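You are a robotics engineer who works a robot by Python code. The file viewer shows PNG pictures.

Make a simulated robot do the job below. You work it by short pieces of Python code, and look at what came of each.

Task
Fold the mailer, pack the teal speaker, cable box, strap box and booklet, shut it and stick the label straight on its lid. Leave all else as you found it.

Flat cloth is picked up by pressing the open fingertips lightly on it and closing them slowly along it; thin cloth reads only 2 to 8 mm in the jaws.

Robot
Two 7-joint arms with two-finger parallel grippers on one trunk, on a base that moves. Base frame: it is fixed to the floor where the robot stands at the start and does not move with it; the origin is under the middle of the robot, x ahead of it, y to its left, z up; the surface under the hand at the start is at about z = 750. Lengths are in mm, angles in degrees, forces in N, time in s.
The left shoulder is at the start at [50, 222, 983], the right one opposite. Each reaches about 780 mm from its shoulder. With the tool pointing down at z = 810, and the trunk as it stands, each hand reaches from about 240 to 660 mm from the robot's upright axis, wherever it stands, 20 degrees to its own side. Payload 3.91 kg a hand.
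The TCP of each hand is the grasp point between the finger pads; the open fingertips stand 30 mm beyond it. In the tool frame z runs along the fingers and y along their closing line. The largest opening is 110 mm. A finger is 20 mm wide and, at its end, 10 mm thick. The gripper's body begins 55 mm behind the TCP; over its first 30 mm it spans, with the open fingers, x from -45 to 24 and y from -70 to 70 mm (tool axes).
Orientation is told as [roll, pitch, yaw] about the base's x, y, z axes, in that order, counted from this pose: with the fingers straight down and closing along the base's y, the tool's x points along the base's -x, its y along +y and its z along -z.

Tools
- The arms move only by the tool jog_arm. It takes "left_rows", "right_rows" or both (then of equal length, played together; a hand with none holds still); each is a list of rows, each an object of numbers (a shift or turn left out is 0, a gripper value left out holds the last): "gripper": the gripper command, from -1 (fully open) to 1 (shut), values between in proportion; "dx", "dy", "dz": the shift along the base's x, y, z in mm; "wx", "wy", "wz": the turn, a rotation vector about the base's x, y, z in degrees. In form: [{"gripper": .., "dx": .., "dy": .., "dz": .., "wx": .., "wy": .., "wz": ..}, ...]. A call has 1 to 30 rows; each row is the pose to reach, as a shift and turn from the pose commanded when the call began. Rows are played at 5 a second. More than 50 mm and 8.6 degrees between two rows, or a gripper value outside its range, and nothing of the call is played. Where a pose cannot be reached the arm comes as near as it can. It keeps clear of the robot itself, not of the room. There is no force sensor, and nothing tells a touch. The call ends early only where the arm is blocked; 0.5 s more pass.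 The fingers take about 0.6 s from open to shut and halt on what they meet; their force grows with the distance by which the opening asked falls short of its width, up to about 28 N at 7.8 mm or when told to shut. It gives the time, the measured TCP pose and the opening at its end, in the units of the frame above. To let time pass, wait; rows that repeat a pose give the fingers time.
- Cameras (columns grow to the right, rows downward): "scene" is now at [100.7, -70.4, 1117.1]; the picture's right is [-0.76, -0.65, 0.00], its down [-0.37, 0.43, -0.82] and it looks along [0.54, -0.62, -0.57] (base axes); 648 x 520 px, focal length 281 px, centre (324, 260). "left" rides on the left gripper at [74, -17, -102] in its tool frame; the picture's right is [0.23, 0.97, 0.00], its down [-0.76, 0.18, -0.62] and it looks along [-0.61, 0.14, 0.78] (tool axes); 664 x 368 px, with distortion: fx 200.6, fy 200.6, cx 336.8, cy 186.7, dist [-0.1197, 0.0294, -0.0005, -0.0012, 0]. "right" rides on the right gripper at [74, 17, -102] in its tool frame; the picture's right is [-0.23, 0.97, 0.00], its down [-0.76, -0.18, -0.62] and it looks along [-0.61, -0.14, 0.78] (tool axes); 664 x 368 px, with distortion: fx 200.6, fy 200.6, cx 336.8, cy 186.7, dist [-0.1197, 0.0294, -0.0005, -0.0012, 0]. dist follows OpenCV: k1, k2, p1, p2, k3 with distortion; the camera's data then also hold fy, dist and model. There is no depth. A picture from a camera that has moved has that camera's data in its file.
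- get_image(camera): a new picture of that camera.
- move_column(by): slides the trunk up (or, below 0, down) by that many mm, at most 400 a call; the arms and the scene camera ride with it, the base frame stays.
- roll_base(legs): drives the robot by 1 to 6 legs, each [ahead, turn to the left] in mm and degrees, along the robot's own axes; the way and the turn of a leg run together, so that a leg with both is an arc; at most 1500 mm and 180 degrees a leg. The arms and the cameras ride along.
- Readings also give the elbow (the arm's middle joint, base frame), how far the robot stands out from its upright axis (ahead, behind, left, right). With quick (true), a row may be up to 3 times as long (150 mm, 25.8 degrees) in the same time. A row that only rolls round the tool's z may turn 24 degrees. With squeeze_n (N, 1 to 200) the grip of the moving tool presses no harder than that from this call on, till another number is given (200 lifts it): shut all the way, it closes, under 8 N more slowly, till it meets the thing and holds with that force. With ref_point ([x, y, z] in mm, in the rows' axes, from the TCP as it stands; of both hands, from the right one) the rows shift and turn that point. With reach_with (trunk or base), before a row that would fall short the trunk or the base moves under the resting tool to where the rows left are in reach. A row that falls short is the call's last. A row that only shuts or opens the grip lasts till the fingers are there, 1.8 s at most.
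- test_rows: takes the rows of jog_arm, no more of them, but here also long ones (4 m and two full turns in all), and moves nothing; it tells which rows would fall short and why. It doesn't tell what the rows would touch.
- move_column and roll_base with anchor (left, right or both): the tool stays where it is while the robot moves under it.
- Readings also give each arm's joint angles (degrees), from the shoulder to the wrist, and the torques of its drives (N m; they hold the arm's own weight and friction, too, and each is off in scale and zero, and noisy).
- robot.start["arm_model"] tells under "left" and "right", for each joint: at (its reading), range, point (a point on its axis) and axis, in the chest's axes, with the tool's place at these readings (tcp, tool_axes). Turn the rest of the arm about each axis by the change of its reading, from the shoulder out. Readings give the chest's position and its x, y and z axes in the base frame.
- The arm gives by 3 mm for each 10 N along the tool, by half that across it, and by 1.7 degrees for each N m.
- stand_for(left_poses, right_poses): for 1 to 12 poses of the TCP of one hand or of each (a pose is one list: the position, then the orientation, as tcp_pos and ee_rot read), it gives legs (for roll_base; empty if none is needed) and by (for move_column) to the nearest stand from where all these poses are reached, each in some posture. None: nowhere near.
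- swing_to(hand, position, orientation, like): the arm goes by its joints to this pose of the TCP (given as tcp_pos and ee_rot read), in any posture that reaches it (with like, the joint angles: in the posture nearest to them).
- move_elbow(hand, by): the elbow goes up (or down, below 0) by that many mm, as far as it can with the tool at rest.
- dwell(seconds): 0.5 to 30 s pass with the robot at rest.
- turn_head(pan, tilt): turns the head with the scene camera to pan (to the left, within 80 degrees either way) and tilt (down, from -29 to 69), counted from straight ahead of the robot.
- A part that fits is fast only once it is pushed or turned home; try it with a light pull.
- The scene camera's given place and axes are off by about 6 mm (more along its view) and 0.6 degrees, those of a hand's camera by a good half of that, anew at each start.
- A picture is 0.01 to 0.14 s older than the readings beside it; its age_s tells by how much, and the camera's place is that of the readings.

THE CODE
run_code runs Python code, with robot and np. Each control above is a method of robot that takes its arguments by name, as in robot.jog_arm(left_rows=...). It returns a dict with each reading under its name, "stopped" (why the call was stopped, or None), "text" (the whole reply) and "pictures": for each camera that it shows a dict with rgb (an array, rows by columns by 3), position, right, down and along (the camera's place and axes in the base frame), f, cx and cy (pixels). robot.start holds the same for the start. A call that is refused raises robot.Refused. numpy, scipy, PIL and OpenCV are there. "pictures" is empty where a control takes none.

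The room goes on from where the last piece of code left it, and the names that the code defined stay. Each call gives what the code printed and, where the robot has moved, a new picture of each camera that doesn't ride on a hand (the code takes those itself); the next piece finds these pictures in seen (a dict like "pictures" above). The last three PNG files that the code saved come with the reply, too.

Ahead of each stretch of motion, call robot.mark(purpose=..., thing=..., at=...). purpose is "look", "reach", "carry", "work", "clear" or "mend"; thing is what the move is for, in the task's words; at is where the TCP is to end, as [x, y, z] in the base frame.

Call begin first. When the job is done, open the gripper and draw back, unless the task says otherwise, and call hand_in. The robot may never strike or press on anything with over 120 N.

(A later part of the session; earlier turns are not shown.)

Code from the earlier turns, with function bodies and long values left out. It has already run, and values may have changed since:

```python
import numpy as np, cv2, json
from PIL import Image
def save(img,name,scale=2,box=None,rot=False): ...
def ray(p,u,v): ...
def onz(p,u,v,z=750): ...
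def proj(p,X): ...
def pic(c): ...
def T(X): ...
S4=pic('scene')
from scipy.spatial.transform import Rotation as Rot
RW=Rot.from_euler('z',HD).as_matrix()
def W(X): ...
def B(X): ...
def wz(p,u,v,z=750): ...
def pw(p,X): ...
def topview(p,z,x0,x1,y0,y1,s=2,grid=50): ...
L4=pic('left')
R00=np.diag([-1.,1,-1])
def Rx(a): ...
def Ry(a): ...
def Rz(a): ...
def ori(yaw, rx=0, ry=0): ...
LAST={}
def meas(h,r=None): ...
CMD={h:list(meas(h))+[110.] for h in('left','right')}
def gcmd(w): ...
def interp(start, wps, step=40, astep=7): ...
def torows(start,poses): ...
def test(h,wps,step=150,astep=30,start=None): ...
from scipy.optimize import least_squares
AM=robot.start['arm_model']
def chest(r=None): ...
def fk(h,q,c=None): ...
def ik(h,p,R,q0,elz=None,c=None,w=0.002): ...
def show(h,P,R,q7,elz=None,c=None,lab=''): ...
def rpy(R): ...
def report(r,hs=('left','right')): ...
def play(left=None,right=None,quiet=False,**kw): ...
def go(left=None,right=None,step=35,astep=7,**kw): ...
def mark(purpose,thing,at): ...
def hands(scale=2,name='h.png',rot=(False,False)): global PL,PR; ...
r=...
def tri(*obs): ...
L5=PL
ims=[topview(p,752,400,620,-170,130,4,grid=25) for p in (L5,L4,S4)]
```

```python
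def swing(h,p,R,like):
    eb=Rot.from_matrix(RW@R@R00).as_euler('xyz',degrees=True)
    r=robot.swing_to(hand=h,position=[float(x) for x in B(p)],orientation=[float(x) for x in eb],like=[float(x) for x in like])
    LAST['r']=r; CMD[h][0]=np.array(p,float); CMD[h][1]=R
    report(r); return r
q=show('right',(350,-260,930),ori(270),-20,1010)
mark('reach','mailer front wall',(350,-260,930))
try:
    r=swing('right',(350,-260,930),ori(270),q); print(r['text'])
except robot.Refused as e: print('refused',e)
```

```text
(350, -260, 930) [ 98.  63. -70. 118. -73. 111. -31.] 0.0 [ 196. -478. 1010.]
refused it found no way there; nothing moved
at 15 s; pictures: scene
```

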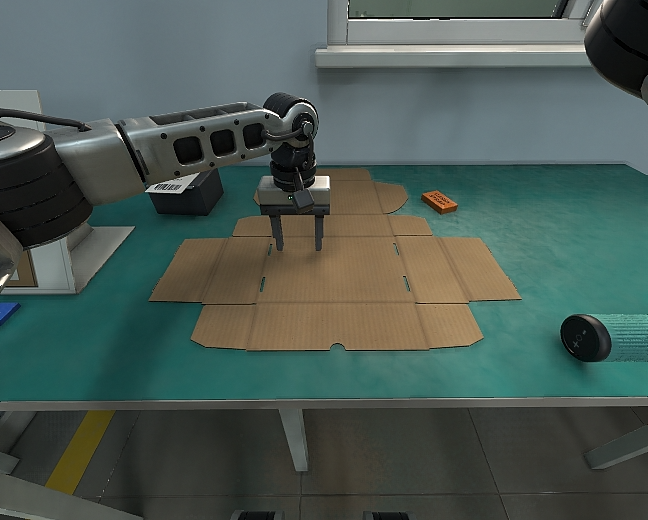

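```python
qa=np.array(LAST['r']['right_joint angles'])
def pathinfo(h,qa,qb,v=False):
    P=np.array([fk(h,qa+(qb-qa)*s)[0] for s in np.linspace(0,1,21)])
    E=np.array([fk(h,qa+(qb-qa)*s)[2][3] for s in np.linspace(0,1,21)])
    d=P[-1]-P[0]; s=np.clip((P-P[0])@d/(d@d),0,1)
    dev=np.linalg.norm(P-P[0]-s[:,None]*d,axis=1).max()
    if v: print(P[::2].round()); print(E[::2].round())
    return round(dev),round(min(P[0,2],P[-1,2])-P[:,2].min()),round(P[:,2].max())
print(pathinfo('right',qa,q,True))
res=[]
for P in [(400,-200,900),(480,-200,900),(520,-250,900),(520,-300,950),(560,-250,950),(560,-300,1000),(600,-250,1000)]:
  for ry in (0,-30,-60):
    for elz in (850,920,1000):
        qb,e,el=ik('right',np.array(P,float),ori(180,0,ry),np.array([80,30,-60,80,-70,90,40.]),elz)
        if e<1: res.append((pathinfo('right',qa,qb),P,ry,elz,qb.round().tolist()))
for x in sorted(res)[:15]: print(x)
```

```text
[[ 330. -471.  990.]
 [ 218. -502. 1038.]
 [ 119. -482. 1091.]
 [  53. -422. 1140.]
 [  31. -338. 1177.]
 [  56. -254. 1193.]
 [ 116. -188. 1182.]
 [ 194. -156. 1145.]
 [ 269. -161. 1085.]
 [ 325. -199. 1010.]
 [ 350. -260.  930.]]
[[ 314. -190. 1113.]
 [ 317. -226. 1110.]
 [ 317. -261. 1105.]
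 [ 313. -294. 1098.]
 [ 306. -326. 1088.]
 [ 296. -356. 1078.]
 [ 283. -384. 1066.]
 [ 266. -411. 1052.]
 [ 247. -436. 1038.]
 [ 223. -458. 1024.]
 [ 196. -478. 1010.]]
(384, 0, 1193)
((343, 0, 1221), (520, -250, 900), -30, 850, [55.0, 31.0, -21.0, 105.0, -139.0, 115.0, 29.0])
((344, 0, 1170), (400, -200, 900), -30, 850, [62.0, 47.0, -38.0, 133.0, -116.0, 115.0, 63.0])
((348, 0, 1236), (520, -300, 950), -60, 850, [43.0, 49.0, -15.0, 121.0, -141.0, 85.0, 32.0])
((349, 0, 1234), (520, -300, 950), -30, 850, [64.0, 39.0, -22.0, 100.0, -130.0, 115.0, 26.0])
((349, 0, 1256), (560, -300, 1000), -60, 850, [54.0, 33.0, -9.0, 109.0, -149.0, 95.0, 18.0])
((354, 0, 1207), (480, -200, 900), -30, 850, [60.0, 35.0, -34.0, 115.0, -130.0, 115.0, 47.0])
((359, 0, 1177), (400, -200, 900), -30, 920, [68.0, 50.0, -45.0, 133.0, -113.0, 110.0, 66.0])
((363, 0, 1277), (600, -250, 1000), -60, 850, [58.0, 19.0, -12.0, 101.0, -161.0, 94.0, 14.0])
((365, 0, 1254), (560, -250, 950), -30, 850, [67.0, 27.0, -24.0, 91.0, -141.0, 115.0, 24.0])
((369, 0, 1244), (520, -300, 950), -30, 920, [68.0, 46.0, -32.0, 100.0, -122.0, 109.0, 31.0])
((372, 0, 1242), (520, -250, 900), -60, 850, [43.0, 50.0, -30.0, 124.0, -150.0, 80.0, 45.0])
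((372, 0, 1257), (560, -250, 950), -60, 850, [52.0, 39.0, -25.0, 114.0, -150.0, 87.0, 34.0])
((374, 0, 1218), (480, -200, 900), -60, 850, [47.0, 47.0, -38.0, 133.0, -155.0, 91.0, 54.0])
((375, 0, 1207), (400, -200, 900), 0, 850, [83.0, 46.0, -60.0, 110.0, -86.0, 115.0, 63.0])
((375, 0, 1207), (400, -200, 900), 0, 920, [83.0, 46.0, -60.0, 110.0, -86.0, 115.0, 63.0])
at 15 s; pictures: none, as the robot has not moved
```

```python
c=[]
c.append([((560,-430,1000),ori(130,-20,-40),110),((660,-250,980),ori(180,0,-60),110),((480,-180,930),ori(225,0,-20),110),((340,-150,880),ori(270),110),((305,-110,775),ori(270),110)])
c.append([((520,-430,970),ori(110,0,-10),110),((620,-300,930),ori(170,0,-25),110),((480,-180,900),ori(225,0,-10),110),((340,-150,880),ori(270),110),((305,-110,775),ori(270),110)])
c.append([((500,-450,950),ori(110,0,0),110),((600,-300,900),ori(170,0,0),110),((480,-180,900),ori(225,0,0),110),((340,-150,880),ori(270),110),((305,-110,775),ori(270),110)])
c.append([((600,-450,1000),ori(130,-20,-50),110),((760,-280,980),ori(180,0,-70),110),((520,-180,930),ori(225,0,-30),110),((340,-150,880),ori(270),110),((305,-110,775),ori(270),110)])
for w in c:
    print(len(interp(CMD['right'],w,60,12)),test('right',w,60,12))
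```

```text
25 right hand would fall short: row 16, 17, 18, 19, 20, 21, 22, 23, 24, 25 (row 16: joint 2, 6 at its end (1 is at the shoulder); short by 5.0 mm and 1.0 degrees; another posture of the arm reaches the last pose; with reach_with the robot looks for a place from which the rows are in reach)
23 right hand would fall short: row 15, 16, 17, 18, 19, 20, 21, 22, 23 (row 15: the arm would meet the robot's body; short by 33.0 mm and 11.0 degrees; another posture of the arm reaches the last pose; with reach_with the robot looks for a place from which the rows are in reach)
23 right hand would fall short: row 15, 16, 17, 18, 19, 20, 21, 22, 23 (row 15: the arm would meet the robot's body; short by 7.0 mm and 2.0 degrees; another posture of the arm reaches the last pose; with reach_with the robot looks for a place from which the rows are in reach)
25 right hand would fall short: row 18, 19, 20, 21, 22, 23, 24, 25 (row 18: the arm would meet the robot's body; short by 42.0 mm and 279.0 degrees; another posture of the arm reaches the last pose; with reach_with the robot looks for a place from which the rows are in reach)
at 15 s; pictures: scene
```

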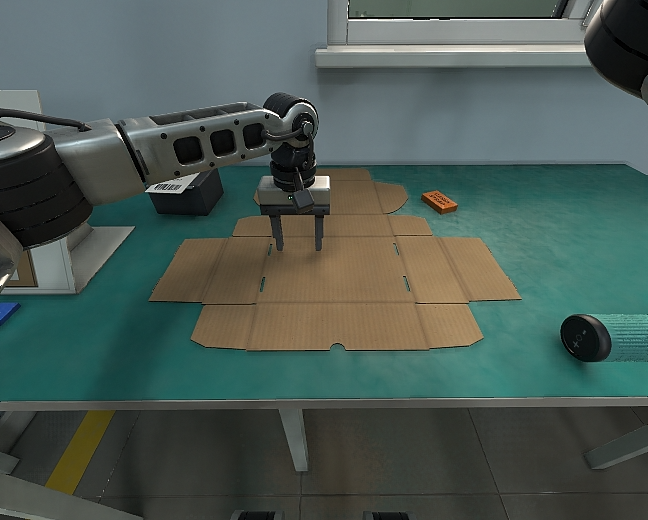

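```python
from scipy.optimize import minimize
res=[]
rng=np.random.default_rng(0)
for P in [(480,-330,1000),(550,-330,1000),(620,-330,1000),(700,-300,1000),(760,-300,1000),(550,-330,1080),(650,-330,1080),(480,-330,1100),(560,-420,1000),(650,-420,1000)]:
  for ry in (-30,-55,-80):
    for j3 in (-5,-25):
        lo,hi=np.array(AM['right']['range']).T
        R=ori(180,0,ry)
        def f(q):
            pp,RR,pts=fk('right',q)
            return list(pp-P)+list(np.degrees(Rot.from_matrix(RR@R.T).as_rotvec())*3)+[q[2]-j3]
        for seed in ([60,10,j3,70,-150,60,0],[60,10,j3,70,30,-60,170],[60,10,j3,70,150,60,0]):
            s=least_squares(f,np.array(seed,float),bounds=(lo,hi),max_nfev=40)
            if s.cost<1: res.append((pathinfo('right',qa,s.x),P,ry,s.x.round().tolist()))
for x in sorted(res)[:25]: print(x)
```

```text
((332, 0, 1214), (480, -330, 1000), -55, [49.0, 49.0, -5.0, 121.0, -131.0, 101.0, 27.0])
((337, 0, 1271), (560, -420, 1000), -55, [55.0, 47.0, -5.0, 94.0, -133.0, 89.0, 7.0])
((340, 0, 1249), (550, -330, 1000), -55, [55.0, 34.0, -5.0, 106.0, -146.0, 101.0, 13.0])
((341, 0, 1265), (550, -330, 1000), -80, [36.0, 44.0, -5.0, 118.0, -151.0, 66.0, 25.0])
((343, 2, 1292), (560, -420, 1000), -80, [32.0, 63.0, -5.0, 106.0, -134.0, 48.0, 22.0])
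((351, 0, 1274), (550, -330, 1080), -55, [71.0, 28.0, -5.0, 97.0, -150.0, 110.0, 8.0])
((352, 0, 1297), (620, -330, 1000), -80, [46.0, 30.0, -5.0, 101.0, -156.0, 63.0, 11.0])
((355, 0, 1253), (480, -330, 1100), -80, [53.0, 55.0, -5.0, 125.0, -136.0, 82.0, 31.0])
((355, 0, 1278), (550, -330, 1080), -80, [53.0, 39.0, -5.0, 113.0, -148.0, 79.0, 18.0])
((355, 7, 1251), (480, -330, 1000), -80, [23.0, 76.0, -5.0, 132.0, -147.0, 56.0, 54.0])
((356, 0, 1324), (650, -420, 1000), -80, [50.0, 39.0, -5.0, 84.0, -141.0, 52.0, -0.0])
((363, 0, 1292), (620, -330, 1000), -55, [62.0, 24.0, -5.0, 88.0, -155.0, 93.0, 4.0])
((371, 0, 1271), (550, -330, 1000), -30, [76.0, 38.0, -25.0, 85.0, -130.0, 115.0, 18.0])
((374, 0, 1332), (650, -330, 1080), -80, [63.0, 24.0, -5.0, 88.0, -157.0, 69.0, 4.0])
((376, 0, 1257), (480, -330, 1100), -55, [80.0, 55.0, -25.0, 109.0, -119.0, 104.0, 31.0])
((376, 0, 1298), (560, -420, 1000), -30, [79.0, 45.0, -25.0, 72.0, -129.0, 108.0, 4.0])
((376, 0, 1328), (650, -420, 1000), -55, [69.0, 32.0, -5.0, 69.0, -148.0, 83.0, -7.0])
((379, 0, 1271), (550, -330, 1000), -55, [62.0, 52.0, -25.0, 106.0, -130.0, 87.0, 28.0])
((379, 0, 1338), (700, -300, 1000), -80, [56.0, 17.0, -5.0, 80.0, -164.0, 55.0, 2.0])
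((380, 0, 1241), (480, -330, 1000), -55, [59.0, 68.0, -25.0, 121.0, -120.0, 85.0, 38.0])
((380, 0, 1298), (560, -420, 1000), -55, [62.0, 62.0, -25.0, 94.0, -120.0, 77.0, 16.0])
((386, 0, 1293), (550, -330, 1000), -80, [45.0, 64.0, -25.0, 118.0, -149.0, 56.0, 45.0])
((386, 0, 1316), (620, -330, 1000), -30, [80.0, 17.0, -5.0, 62.0, -164.0, 112.0, -4.0])
((387, 0, 1288), (550, -330, 1080), -55, [77.0, 45.0, -25.0, 97.0, -130.0, 98.0, 23.0])
((390, 0, 1326), (560, -420, 1000), -80, [42.0, 76.0, -25.0, 106.0, -134.0, 38.0, 37.0])
at 15 s; pictures: none, as the robot has not moved
```

```python
def show2(h,P,R,q7,elz=None,c=None,lab='',v=True):
    q,e,el=ik(h,np.array(P,float),R,np.array([90,40,-85,100,95,-95,q7]),elz,c)
    if v: print(lab,P,q.round(),round(e,1),el.round())
    return q,e
res=[]
for P in [(350,-260,930),(340,-150,880),(400,-200,900),(480,-200,900),(520,-250,900),(520,-300,950),(560,-250,950)]:
  for ry in (0,-30):
    for elz in (900,1000):
        qb,e=show2('right',P,ori(90,0,ry),-20,elz,v=False)
        if e<1: res.append((pathinfo('right',qa,qb),P,ry,elz,qb.round().tolist()))
for x in sorted(res)[:30]: print(x)
for yaw in (0,90,180):
    for P in [(305,-105,775),(420,-105,830),(430,-255,780),(560,-155,780)]:
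        show2('right',P,ori(yaw),{0:70,90:-20,180:-110}[yaw],1000,lab=str(yaw))
```

```text
((457, 0, 1445), (520, -300, 950), -30, 900, [65.0, 41.0, -24.0, 100.0, 52.0, -114.0, -63.0])
((466, 0, 1453), (560, -250, 950), -30, 900, [68.0, 28.0, -26.0, 91.0, 41.0, -114.0, -65.0])
((477, 0, 1408), (350, -260, 930), -30, 900, [57.0, 61.0, -21.0, 140.0, 79.0, -115.0, -30.0])
((480, 0, 1459), (520, -250, 900), -30, 900, [64.0, 44.0, -39.0, 105.0, 55.0, -104.0, -51.0])
((493, 0, 1436), (400, -200, 900), -30, 900, [63.0, 47.0, -39.0, 133.0, 64.0, -115.0, -27.0])
((495, 0, 1460), (480, -200, 900), -30, 900, [66.0, 41.0, -42.0, 115.0, 56.0, -109.0, -39.0])
((535, 0, 1430), (340, -150, 880), -30, 900, [73.0, 43.0, -55.0, 144.0, 69.0, -115.0, -4.0])
((550, 0, 1470), (340, -150, 880), 0, 900, [78.0, 41.0, -58.0, 123.0, 96.0, -115.0, -9.0])
((558, 0, 1494), (400, -200, 900), 0, 900, [83.0, 46.0, -60.0, 110.0, 94.0, -115.0, -27.0])
((558, 0, 1524), (520, -250, 900), 0, 900, [85.0, 37.0, -60.0, 76.0, 79.0, -115.0, -54.0])
((564, 0, 1520), (480, -200, 900), 0, 900, [85.0, 37.0, -62.0, 89.0, 85.0, -115.0, -40.0])
((570, 0, 1483), (350, -260, 930), 0, 900, [90.0, 62.0, -61.0, 118.0, 105.0, -115.0, -30.0])
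((577, 0, 1521), (520, -300, 950), -30, 1000, [93.0, 59.0, -69.0, 100.0, 76.0, -90.0, -51.0])
((578, 0, 1486), (350, -260, 930), 0, 1000, [93.0, 62.0, -65.0, 118.0, 106.0, -114.0, -30.0])
((580, 0, 1532), (560, -250, 950), -30, 1000, [93.0, 47.0, -69.0, 91.0, 72.0, -91.0, -49.0])
((586, 0, 1436), (350, -260, 930), -30, 1000, [96.0, 76.0, -66.0, 140.0, 87.0, -95.0, -28.0])
((587, 0, 1431), (340, -150, 880), -30, 1000, [93.0, 50.0, -76.0, 144.0, 75.0, -100.0, 1.0])
((589, 0, 1557), (560, -250, 950), 0, 900, [96.0, 29.0, -66.0, 56.0, 79.0, -115.0, -64.0])
((589, 0, 1558), (560, -250, 950), 0, 1000, [97.0, 29.0, -67.0, 56.0, 79.0, -115.0, -64.0])
((590, 0, 1514), (520, -250, 900), -30, 1000, [94.0, 56.0, -80.0, 105.0, 73.0, -83.0, -40.0])
((590, 0, 1545), (520, -250, 900), 0, 1000, [93.0, 40.0, -73.0, 76.0, 88.0, -108.0, -54.0])
((591, 0, 1555), (520, -300, 950), 0, 900, [97.0, 42.0, -70.0, 70.0, 86.0, -115.0, -62.0])
((592, 0, 1482), (340, -150, 880), 0, 1000, [93.0, 46.0, -75.0, 123.0, 102.0, -103.0, -11.0])
((592, 0, 1507), (400, -200, 900), 0, 1000, [93.0, 49.0, -73.0, 110.0, 99.0, -108.0, -28.0])
((592, 0, 1556), (520, -300, 950), 0, 1000, [97.0, 42.0, -70.0, 70.0, 86.0, -115.0, -62.0])
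((593, 0, 1458), (400, -200, 900), -30, 1000, [94.0, 59.0, -75.0, 133.0, 75.0, -93.0, -19.0])
((594, 0, 1497), (480, -200, 900), -30, 1000, [94.0, 52.0, -78.0, 115.0, 72.0, -88.0, -28.0])
((596, 0, 1536), (480, -200, 900), 0, 1000, [93.0, 40.0, -74.0, 89.0, 92.0, -108.0, -40.0])
0 (305, -105, 775) [ 95.  39. -99. 130.  89. -83.  91.] 0.0 [ 292. -391. 1000.]
0 (420, -105, 830) [ 94.  34. -87. 104.  94. -94.  71.] 0.0 [ 306. -369. 1000.]
0 (430, -255, 780) [  97.   57. -101.  106.   92.  -84.   49.] 0.0 [ 227. -458. 1000.]
0 (560, -155, 780) [  94.   24. -101.   65.   97.  -84.   40.] 0.0 [ 327. -323. 1000.]
90 (305, -105, 775) [ 95.  39. -99. 130.  89. -83.   1.] 0.0 [ 292. -391. 1000.]
90 (420, -105, 830) [ 94.  34. -87. 104.  94. -94. -19.] 0.0 [ 306. -369. 1000.]
90 (430, -255, 780) [  97.   57. -101.  106.   92.  -84.  -41.] 0.0 [ 227. -458. 1000.]
90 (560, -155, 780) [  94.   24. -101.   65.   97.  -84.  -50.] 0.0 [ 327. -323. 1000.]
180 (305, -105, 775) [ 95.  39. -99. 130.  89. -83. -89.] 0.0 [ 292. -391. 1000.]
180 (420, -105, 830) [  94.   34.  -87.  104.   94.  -94. -109.] 0.0 [ 306. -369. 1000.]
180 (430, -255, 780) [  97.   57. -101.  106.   92.  -84. -131.] 0.0 [ 227. -458. 1000.]
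180 (560, -155, 780) [  94.   24. -101.   65.   97.  -84. -140.] 0.0 [ 327. -323. 1000.]
at 15 s; pictures: none, as the robot has not moved
```

```python
qf,e=show2('right',(370,-200,900),ori(90),-20,1000)
def pth(qa,qb,n=9): return np.array([fk('right',qa+(qb-qa)*s)[0] for s in np.linspace(0,1,n)])
def dev(P):
    d=P[-1]-P[0]; s=np.clip((P-P[0])@d/(d@d),0,1)
    return np.linalg.norm(P-P[0]-s[:,None]*d,axis=1).max()
def cost(qm):
    A=pth(qa,qm);Bp=pth(qm,qf)
    L=np.linalg.norm(np.diff(A,axis=0),axis=1).sum()+np.linalg.norm(np.diff(Bp,axis=0),axis=1).sum()
    allp=np.vstack([A,Bp])
    return L+20*max(0,dev(A)-165)+20*max(0,dev(Bp)-165)+20*max(0,allp[:,0].max()-720)+20*max(0,880-allp[:,2].min())+20*max(0,min(A[0,2],A[-1,2])-30-A[:,2].min())+0.3*(np.abs(qm-qa).sum()+np.abs(qf-qm).sum())
lo,hi=np.array(AM['right']['range']).T
best=None
for seed in ([75,25,0,50,75,0,10],[60,25,0,70,75,0,10],[90,25,-20,50,60,-20,10]):
    s=minimize(cost,np.array(seed,float),method='Powell',bounds=list(zip(lo+8,hi-8)),options=dict(maxfev=900,xtol=0.5))
    print(s.x.round(),round(s.fun),pathinfo('right',qa,s.x),pathinfo('right',s.x,qf),fk('right',s.x)[0].round())
    if best is None or s.fun<best.fun: best=s
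qm=best.x
pathinfo('right',qa,qm,True);pathinfo('right',qm,qf,True)
```

```text
(370, -200, 900) [  93.   52.  -72.  117.  102. -107.  -23.] 0.0 [ 244. -444. 1000.]
[132.  -2.  51.  23.  74.   1.  25.] 2198 (174, 0, 1574) (165, 0, 1600) [ 524. -343. 1574.]
[ 99.  55.  32.  10. 102. -92.  32.] 1603 (166, 0, 1353) (153, 0, 1254) [ 434. -623. 1223.]
[122.  68. -17.  40. 121. -72.  46.] 1964 (168, 0, 1529) (167, 0, 1406) [ 272. -609. 1406.]
[[ 330. -471.  990.]
 [ 339. -576. 1026.]
 [ 346. -664. 1089.]
 [ 356. -725. 1167.]
 [ 372. -754. 1245.]
 [ 396. -755. 1308.]
 [ 423. -735. 1346.]
 [ 448. -704. 1352.]
 [ 463. -671. 1329.]
 [ 459. -643. 1283.]
 [ 434. -623. 1223.]]
[[ 314. -190. 1113.]
 [ 318. -223. 1108.]
 [ 319. -256. 1101.]
 [ 317. -288. 1093.]
 [ 310. -319. 1084.]
 [ 301. -350. 1074.]
 [ 288. -378. 1064.]
 [ 272. -404. 1054.]
 [ 252. -429. 1044.]
 [ 230. -450. 1034.]
 [ 206. -469. 1026.]]
[[ 434. -623. 1223.]
 [ 432. -596. 1240.]
 [ 436. -555. 1252.]
 [ 446. -503. 1253.]
 [ 459. -444. 1240.]
 [ 470. -382. 1210.]
 [ 475. -324. 1163.]
 [ 469. -273. 1104.]
 [ 450. -234. 1036.]
 [ 417. -209.  966.]
 [ 370. -200.  900.]]
[[ 206. -469. 1026.]
 [ 210. -467. 1026.]
 [ 214. -464. 1026.]
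 [ 219. -461. 1025.]
 [ 223. -458. 1024.]
 [ 227. -455. 1021.]
 [ 231. -453. 1018.]
 [ 235. -450. 1015.]
 [ 239. -448. 1010.]
 [ 242. -446. 1005.]
 [ 244. -444. 1000.]]
at 15 s; pictures: none, as the robot has not moved
```

```python
print('table right end',wz(PR,664-1140/2,368-(1030-736)/2), wz(PR,664-1190/2,368-(1150-736)/2))
for seed in ([95,35,0,12,60,0,10],[90,45,30,12,90,-40,20],[85,45,-30,12,90,-20,20],[80,45,40,15,80,-60,20],[85,40,60,12,80,-30,20]):
    s=minimize(cost,np.array(seed,float),method='Nelder-Mead',bounds=list(zip(lo+8,hi-8)),options=dict(maxfev=900,xatol=0.5,fatol=1,initial_simplex=np.clip(np.vstack([seed,np.array(seed)+15*np.eye(7)]),lo+8,hi-8)))
    print(s.x.round(),round(s.fun),pathinfo('right',qa,s.x),pathinfo('right',s.x,qf),fk('right',s.x)[0].round())
    if s.fun<best.fun: best=s
qm=best.x
pathinfo('right',qa,qm,True);pathinfo('right',qm,qf,True)
```

```text
table right end [ 970.71840615 -915.53992495  750.        ] [ 738.6474529 -917.7596125  750.       ]
[125. -11.  -8.  10.  63.  56.  46.] 1800 (166, 0, 1507) (165, 0, 1551) [ 523. -211. 1503.]
[ 85.  45.  54.  11. 108. -99.  45.] 1522 (167, 0, 1247) (168, 0, 1219) [ 461. -593. 1152.]
[ 86.  46.  58.  11. 102. -99.  27.] 1519 (167, 0, 1247) (167, 0, 1225) [ 460. -594. 1160.]
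[  81.   50.   52.   20.  102. -100.   37.] 1517 (168, 0, 1249) (168, 0, 1208) [ 432. -616. 1149.]
[ -6.  59.  50.  45. 152. -90.  99.] 1421 (169, 0, 990) (99, 0, 939) [ 324. -660.  921.]
[[ 330. -471.  990.]
 [ 339. -574.  953.]
 [ 340. -667.  940.]
 [ 342. -741.  947.]
 [ 350. -788.  964.]
 [ 365. -808.  980.]
 [ 382. -802.  986.]
 [ 391. -776.  979.]
 [ 386. -739.  961.]
 [ 363. -698.  939.]
 [ 324. -660.  921.]]
[[ 314. -190. 1113.]
 [ 337. -225. 1056.]
 [ 343. -261.  994.]
 [ 332. -296.  935.]
 [ 306. -330.  881.]
 [ 267. -362.  838.]
 [ 220. -392.  810.]
 [ 169. -420.  797.]
 [ 120. -444.  800.]
 [  78. -466.  816.]
 [  46. -484.  844.]]
[[ 324. -660.  921.]
 [ 377. -589.  922.]
 [ 416. -514.  926.]
 [ 439. -440.  933.]
 [ 448. -370.  937.]
 [ 445. -309.  939.]
 [ 434. -260.  936.]
 [ 418. -224.  929.]
 [ 401. -203.  919.]
 [ 384. -195.  909.]
 [ 370. -200.  900.]]
[[  46. -484.  844.]
 [  74. -481.  840.]
 [ 102. -477.  841.]
 [ 129. -473.  847.]
 [ 155. -469.  858.]
 [ 180. -464.  873.]
 [ 201. -460.  893.]
 [ 219. -456.  916.]
 [ 232. -451.  942.]
 [ 241. -447.  970.]
 [ 244. -444. 1000.]]
at 15 s; pictures: none, as the robot has not moved
```

```python
qm=np.array([83,48,53,16,103,-99,35.])
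print(pathinfo('right',qa,qm,True),pathinfo('right',qm,qf))
pm,Rm,_=fk('right',qm)
mark('reach','mailer front wall',(370,-200,900))
try:
    r=swing('right',pm,Rm,qm)
    r=swing('right',(370,-200,900),ori(90),qf)
    print(r['text'])
except robot.Refused as e: print('refused',e)
```

```text
[[ 330. -471.  990.]
 [ 346. -571. 1007.]
 [ 366. -658. 1047.]
 [ 389. -721. 1102.]
 [ 417. -755. 1160.]
 [ 447. -762. 1209.]
 [ 474. -745. 1239.]
 [ 492. -713. 1247.]
 [ 496. -675. 1232.]
 [ 481. -638. 1197.]
 [ 447. -608. 1149.]]
[[ 314. -190. 1113.]
 [ 322. -219. 1100.]
 [ 327. -249. 1084.]
 [ 328. -279. 1068.]
 [ 325. -307. 1051.]
 [ 318. -335. 1035.]
 [ 308. -362. 1019.]
 [ 294. -387. 1004.]
 [ 277. -411.  991.]
 [ 257. -433.  980.]
 [ 235. -452.  972.]]
(168, 0, 1247) (168, 0, 1212)
refused it found no way there; nothing moved
at 15 s; pictures: scene
```

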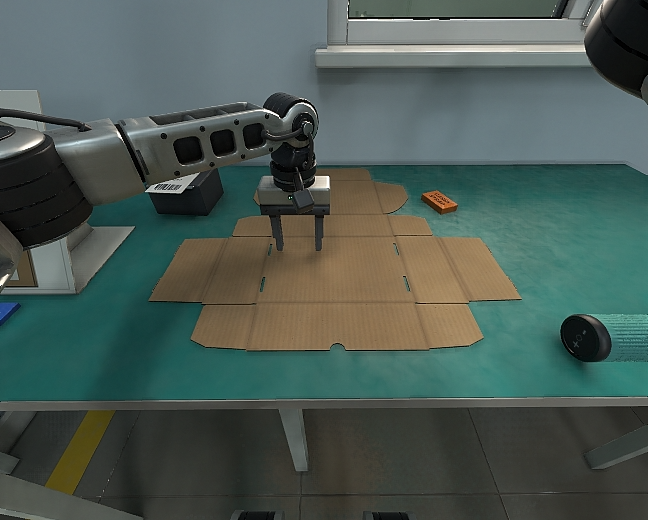

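```python
qf=show('right',(400,-200,900),ori(250),0,990)
def cost(qm):
    A=pth(qa,qm);Bp=pth(qm,qf)
    L=np.linalg.norm(np.diff(A,axis=0),axis=1).sum()+np.linalg.norm(np.diff(Bp,axis=0),axis=1).sum()
    allp=np.vstack([A,Bp])
    el=np.array([fk('right',q)[2][3] for q in (qm,(qm+qa)/2,(qm+qf)/2)])
    return L+20*max(0,dev(A)-140)+20*max(0,dev(Bp)-140)+20*max(0,allp[:,0].max()-740)+20*max(0,880-allp[:,2].min())+20*max(0,min(A[0,2],A[-1,2])-20-A[:,2].min())+20*max(0,880-el[:,2].min())+30*max(0,28-qm[3])
sols=[]
for seed in ([80,35,0,35,0,0,10],[70,45,20,40,0,0,20],[70,45,-20,40,-40,0,20],[60,45,-20,50,-80,20,20],[80,30,40,35,40,-20,20]):
    s=minimize(cost,np.array(seed,float),method='Nelder-Mead',bounds=list(zip(lo+8,hi-8)),options=dict(maxfev=900,xatol=0.5,fatol=1,initial_simplex=np.clip(np.vstack([seed,np.array(seed)+15*np.eye(7)]),lo+8,hi-8)))
    print(s.x.round(),round(s.fun),pathinfo('right',qa,s.x),pathinfo('right',s.x,qf),fk('right',s.x)[0].round(),fk('right',s.x)[2][3].round())
    sols.append(s)
```

```text
(400, -200, 900) [ 90.  49. -69. 110. -83. 110.  -7.] 0.0 [ 259. -431.  990.]
[ 66. -13.  21.  70. -28. 105.  -6.] 917 (128, 0, 1184) (140, 0, 1177) [ 399. -190. 1160.] [ 321. -161.  880.]
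[  10.   68.    8.   28.   36.  104. -154.] 870 (75, 14, 1033) (79, 3, 988) [ 281. -690.  988.] [  87. -498.  880.]
[  12.   64.   69.   76. -130.   95.  142.] 2971 (215, 20, 1133) (141, 0, 980) [ 281. -749.  980.] [  78. -497.  875.]
[  10.   69.   -2.   35.   42.  107. -164.] 846 (98, 2, 1048) (57, 7, 981) [ 303. -655.  981.] [  86. -498.  880.]
[ 65.  17.  12.  96.   1. 107.  34.] 872 (140, 0, 1156) (140, 0, 1154) [ 228. -301. 1150.] [ 313. -310.  880.]
at 15 s; pictures: none, as the robot has not moved
```

```python
qm=np.array([66,0,12,70,-20,103,0.])
print(pathinfo('right',qa,qm,True),pathinfo('right',qm,qf,True))
pm,Rm,_=fk('right',qm)
mark('reach','mailer front wall',(400,-200,900))
try:
    r=swing('right',pm,Rm,qm)
    r=swing('right',(400,-200,900),ori(250),qf)
    print(r['text'])
except robot.Refused as e: print('refused',e)
```

```text
[[ 330. -471.  990.]
 [ 298. -486. 1006.]
 [ 271. -493. 1031.]
 [ 252. -491. 1064.]
 [ 243. -479. 1100.]
 [ 245. -457. 1136.]
 [ 259. -424. 1168.]
 [ 283. -382. 1191.]
 [ 315. -333. 1200.]
 [ 352. -279. 1194.]
 [ 390. -222. 1169.]]
[[ 314. -190. 1113.]
 [ 324. -194. 1092.]
 [ 332. -198. 1070.]
 [ 338. -202. 1048.]
 [ 343. -206. 1024.]
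 [ 345. -210. 1000.]
 [ 346. -213.  976.]
 [ 344. -216.  952.]
 [ 341. -219.  928.]
 [ 335. -222.  904.]
 [ 328. -225.  880.]]
[[ 390. -222. 1169.]
 [ 371. -178. 1176.]
 [ 358. -139. 1167.]
 [ 353. -108. 1145.]
 [ 354.  -88. 1113.]
 [ 361.  -80. 1076.]
 [ 371.  -84. 1036.]
 [ 382. -100.  998.]
 [ 392. -127.  961.]
 [ 398. -161.  929.]
 [ 400. -200.  900.]]
[[ 328. -225.  880.]
 [ 331. -247.  892.]
 [ 331. -269.  905.]
 [ 330. -291.  918.]
 [ 326. -313.  931.]
 [ 321. -334.  943.]
 [ 312. -355.  954.]
 [ 302. -375.  965.]
 [ 290. -395.  975.]
 [ 275. -413.  983.]
 [ 259. -431.  990.]]
(153, 0, 1200) (138, 0, 1176)
refused it found no way there; nothing moved
at 15 s; pictures: scene
```

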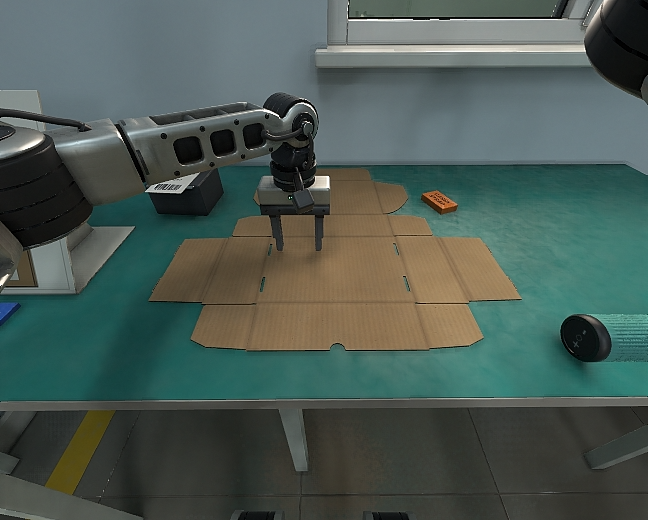

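```python
def swing(h,p,R,like=None):
    eb=Rot.from_matrix(RW@R@R00).as_euler('xyz',degrees=True)
    kw={} if like is None else dict(like=[float(x) for x in like])
    r=robot.swing_to(hand=h,position=[float(x) for x in B(p)],orientation=[float(x) for x in eb],**kw)
    LAST['r']=r; CMD[h][0]=np.array(p,float); CMD[h][1]=R
    report(r); return r
done=False
for P,yaw in [((340,-130,900),270),((340,-130,900),180),((340,-130,900),90),((340,-130,900),0)]:
    try:
        mark('reach','mailer front wall',P)
        r=swing('right',P,ori(yaw)); print(P,yaw,r['text']); done=True; break
    except robot.Refused as e: print(P,yaw,'refused',e)
```

```text
left at [536.8  47.2 796.6] err [ 1.8  0.2 -0.4] rot err [0.  0.3 0. ] w 60.0 q [92, 11, -92, 63, -87, 89, -128] el [345. 261. 991.]
right at [ 341.1 -130.2  899.4] err [ 1.1 -0.2 -0.6] rot err [ 0.   0.  -0.2] w 109.9 q [86, 38, -62, 120, -80, 114, -6] el [ 294. -391.  971.]
t 19.8 chest [ -3.8   2.2 979.5] stopped None
(340, -130, 900) 270 clock: 19.8
left_tcp_pos: [534.5, -525.2, 796.6]
left_ee_rot: [0.0, 0.3, -56.2]
left_gripper_width: 60.0
left_joint angles: [92.1, 11.1, -92.4, 62.8, -87.1, 89.3, -128.4]
left_joint torques: [15.07, -0.84, 5.69, -0.98, 0.12, -0.03, -0.04]
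left_elbow: [605.4, -247.4, 990.8]
right_tcp_pos: [278.3, -461.3, 899.4]
right_ee_rot: [0.0, 0.0, -146.4]
right_gripper_width: 109.9
right_joint angles: [85.5, 37.7, -61.5, 120.5, -79.5, 113.7, -5.8]
right_joint torques: [10.74, 0.37, 4.81, -0.15, -0.07, -0.07, -0.06]
right_elbow: [35.9, -567.4, 971.0]
trunk travel left (down, up): [-224.0, 258.0]
robot x, y, heading: [196.9, -105.5, -56.2]
stands out: [588.0, 293.0, 324.0, 460.0]
chest position: [196.4, -101.0, 979.5]
chest axes: [[0.5556, -0.8315, 0.0], [0.8315, 0.5556, 0.0], [0.0, 0.0, 1.0]]
head pan, tilt: [0.0, 42.0]
at 20 s; pictures: scene
```

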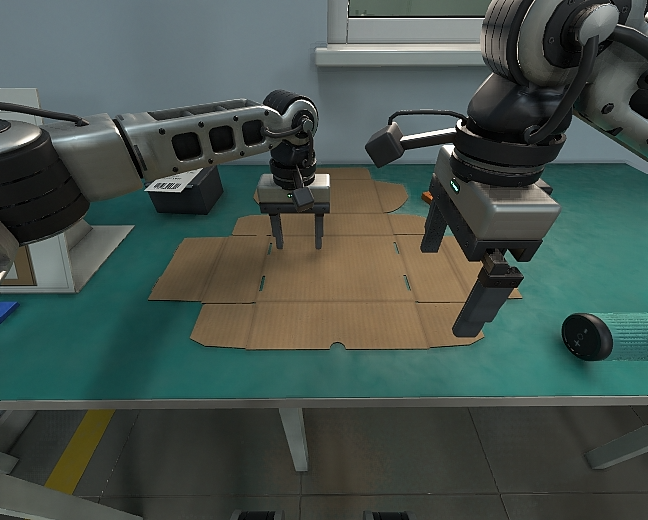

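```python
mark('work','mailer floor',(535,47,778))
r=go(left=[((535,47,785),None,None,2),((535,47,778),None,None,3)])
print(r['left_joint torques'])
hands(rot=(True,False))
```

```text
left at [536.7  48.3 783.6] err [1.7 1.3 5.6] rot err [-0.1  0.1 -0.1] w 60.0 q [91, 11, -93, 63, -88, 88, -128] el [345. 262. 984.]
right at [ 340.6 -130.1  899.2] err [ 0.6 -0.1 -0.8] rot err [ 0.1 -0.  -0.1] w 109.9 q [85, 38, -62, 120, -80, 114, -6] el [ 294. -391.  971.]
t 21.1 chest [ -4.5   2.1 979.6] stopped None
[10.8, -1.4, 3.57, -1.41, -0.13, -0.53, -0.06]
at 21 s; pictures: scene, h.png
```

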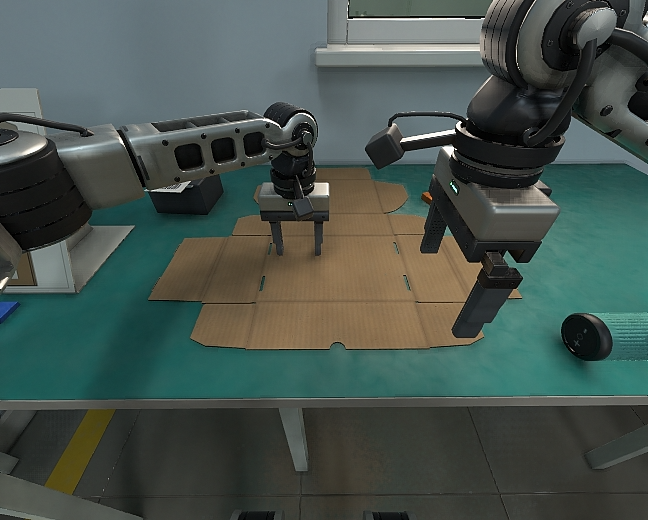

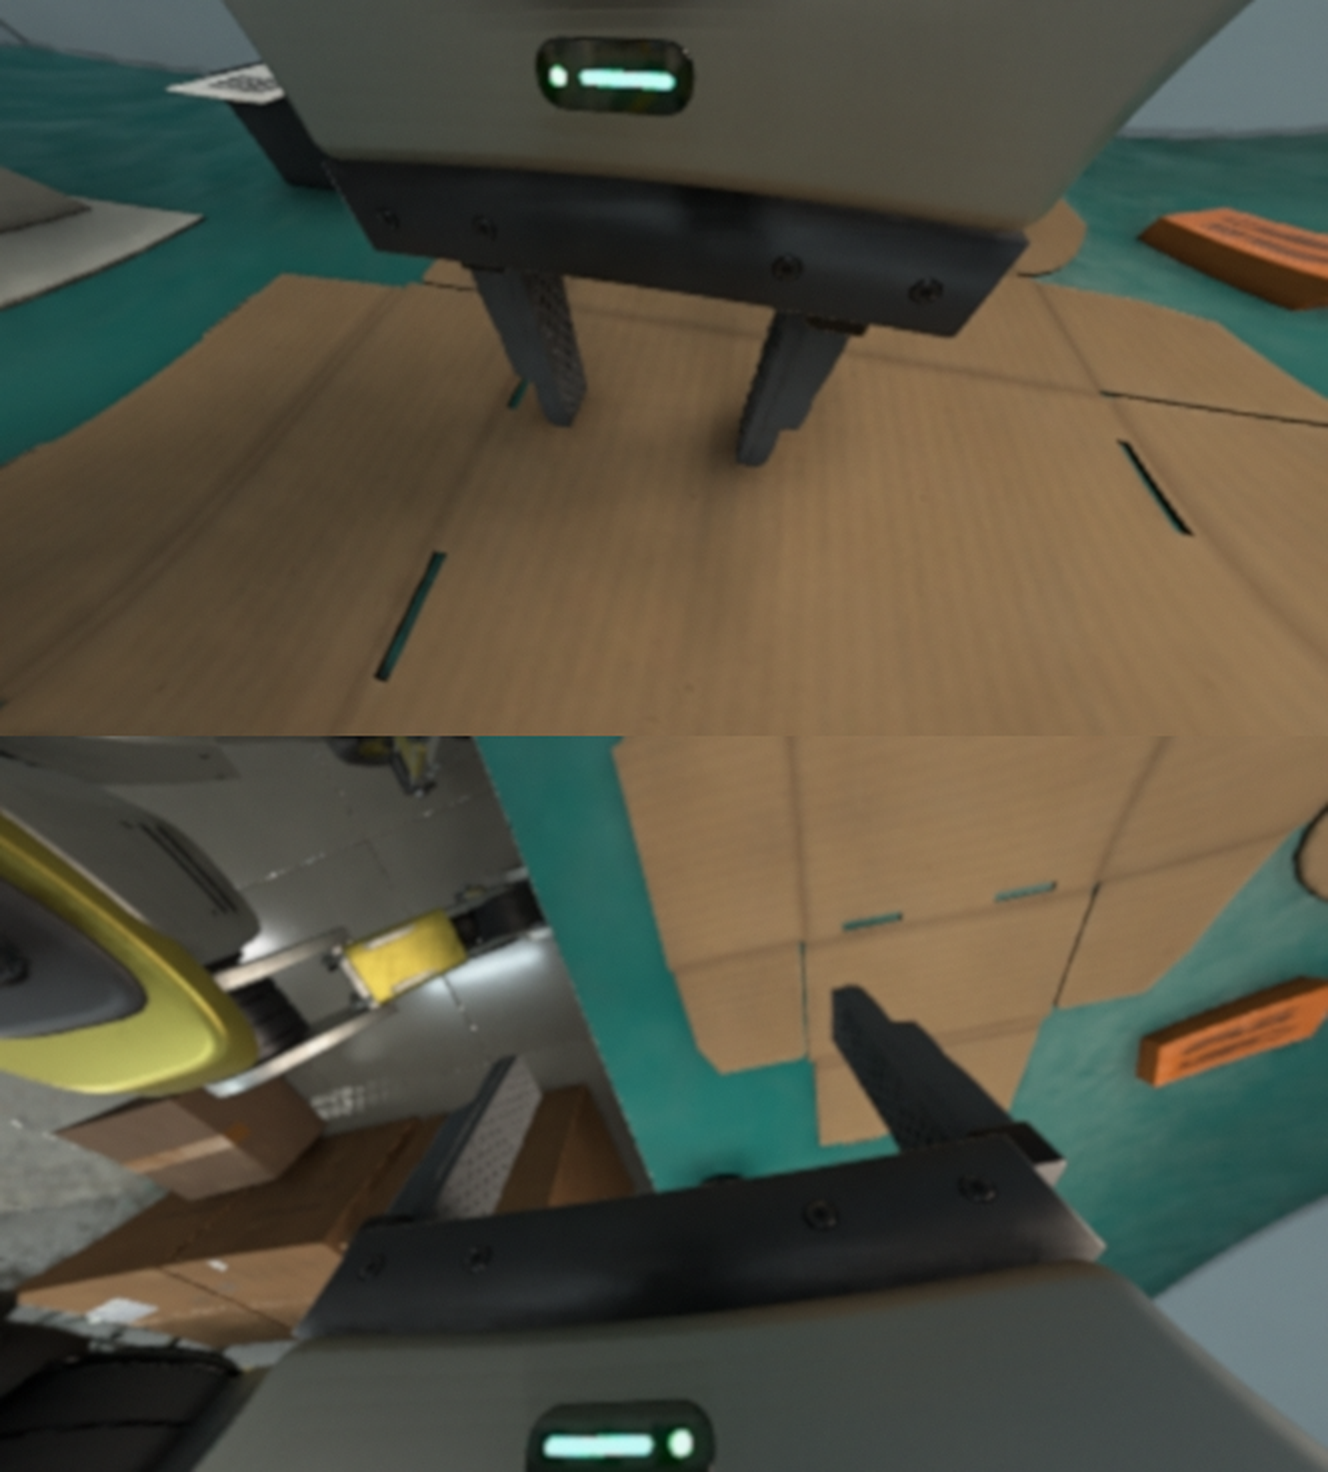

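```python
mark('work','mailer',(455,65,779))
r=go(left=[((530,48,779),None,None,2),((460,64,779),None,None,6),((455,65,779),None,None,2)],right=[((305,-112,835),ori(270),110,10)])
print(r['left_joint torques'])
hands(rot=(True,False))
Image.fromarray(topview(PR,753,220,540,-260,60,3.5,grid=20)).save('a.png')
```

```text
left at [459.   66.9 783.4] err [4.  1.9 4.4] rot err [-0.1 -0.3 -0. ] w 60.0 q [91, 24, -94, 91, -90, 87, -113] el [327. 324. 983.]
right at [ 303.  -112.   833.4] err [-2.   0.  -1.6] rot err [ 0.1 -0.  -0.1] w 109.9 q [87, 40, -78, 131, -85, 99, 1] el [ 287. -396.  976.]
t 23.6 chest [ -3.4   1.3 984.5] stopped None
[8.06, -1.62, 2.89, 0.95, 1.47, 0.57, -0.02]
at 24 s; pictures: scene, h.png, a.png
```

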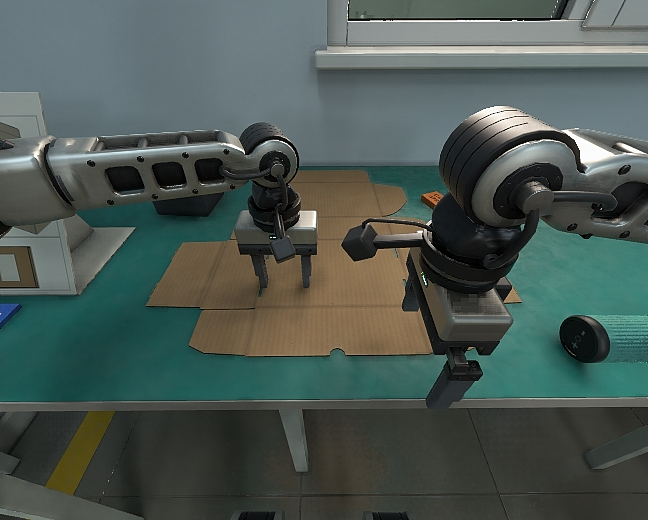

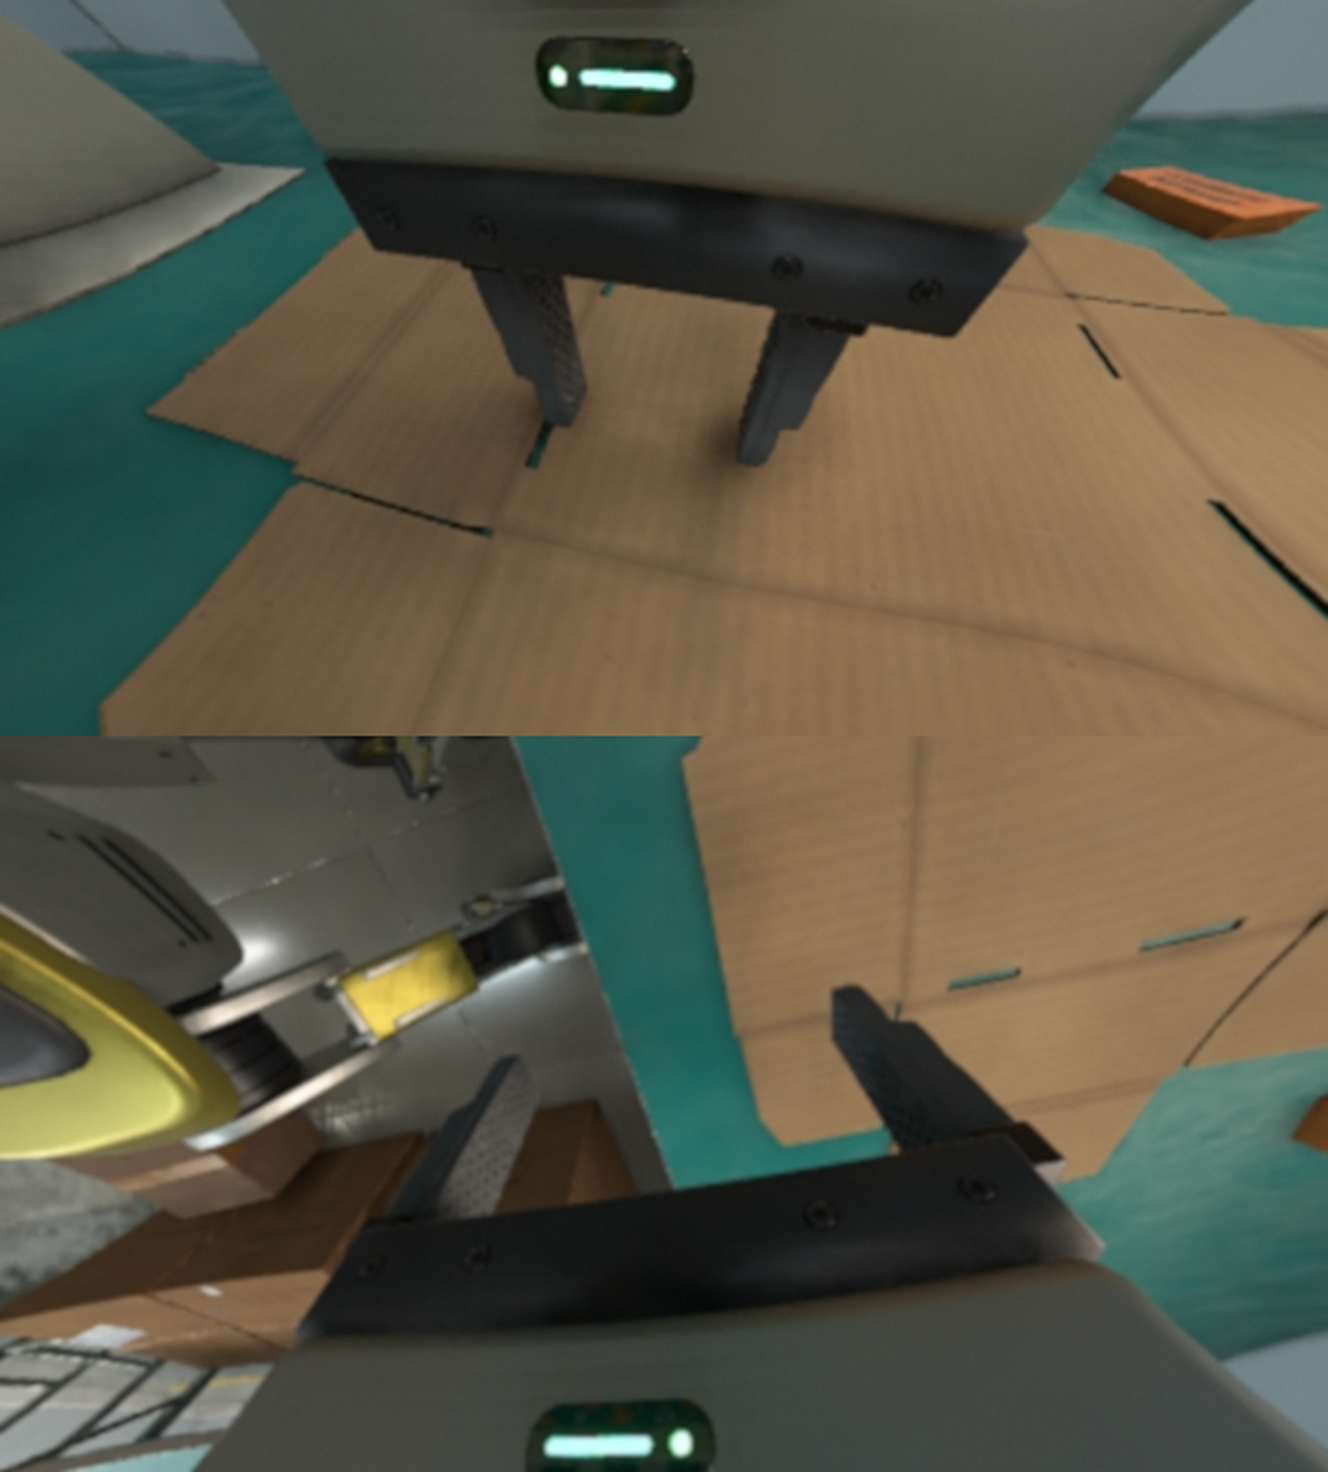

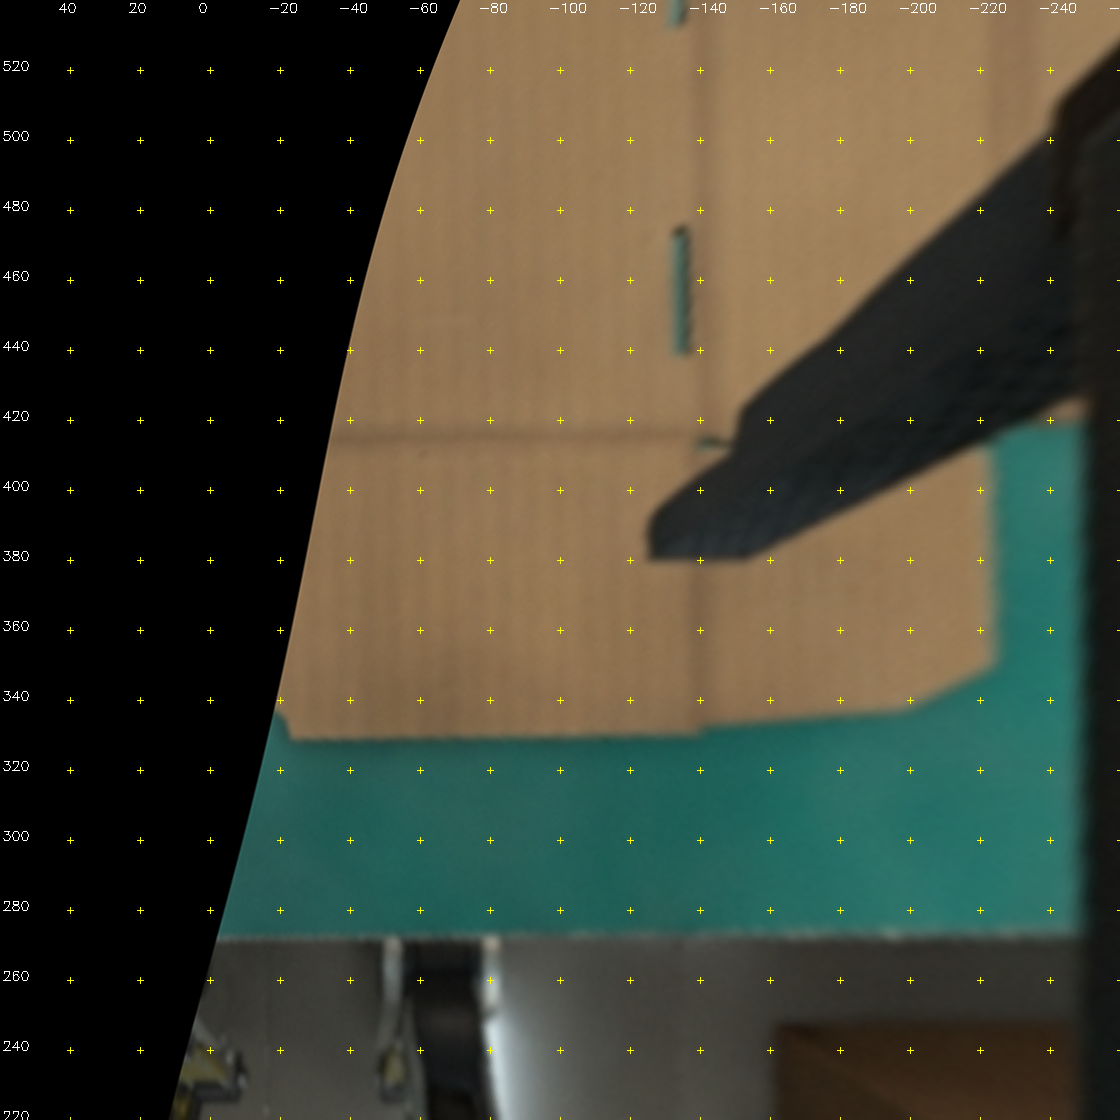

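```python
mark('reach','mailer front wall',(376,-116,782))
Rf=ori(270,0,-2)
r=go(right=[((376,-116,800),Rf,110,4),((376,-116,790),Rf,110,2)])
hands(rot=(True,False))
Image.fromarray(topview(PR,753,300,450,-170,-50,7,grid=10)).save('a.png')
tipz=meas('right')[0][2]-31.9
Image.fromarray(topview(PR,tipz,300,450,-170,-50,7,grid=10)).save('b.png')
print(r['right_joint torques'])
```

```text
left at [458.9  66.9 783.3] err [3.9 1.9 4.3] rot err [-0.1 -0.3 -0. ] w 60.0 q [91, 24, -94, 91, -90, 87, -113] el [327. 324. 983.]
right at [ 376.  -116.9  790.4] err [ 0.  -0.9  0.4] rot err [ 0.1 -0.  -0.2] w 109.9 q [82, 39, -82, 117, -96, 95, -12] el [ 287. -392.  953.]
t 25.0 chest [ -3.4   1.3 984.5] stopped None
[11.56, 0.11, 5.77, 0.69, -0.09, -0.04, 0.0]
at 25 s; pictures: scene, h.png, a.png, b.png
```

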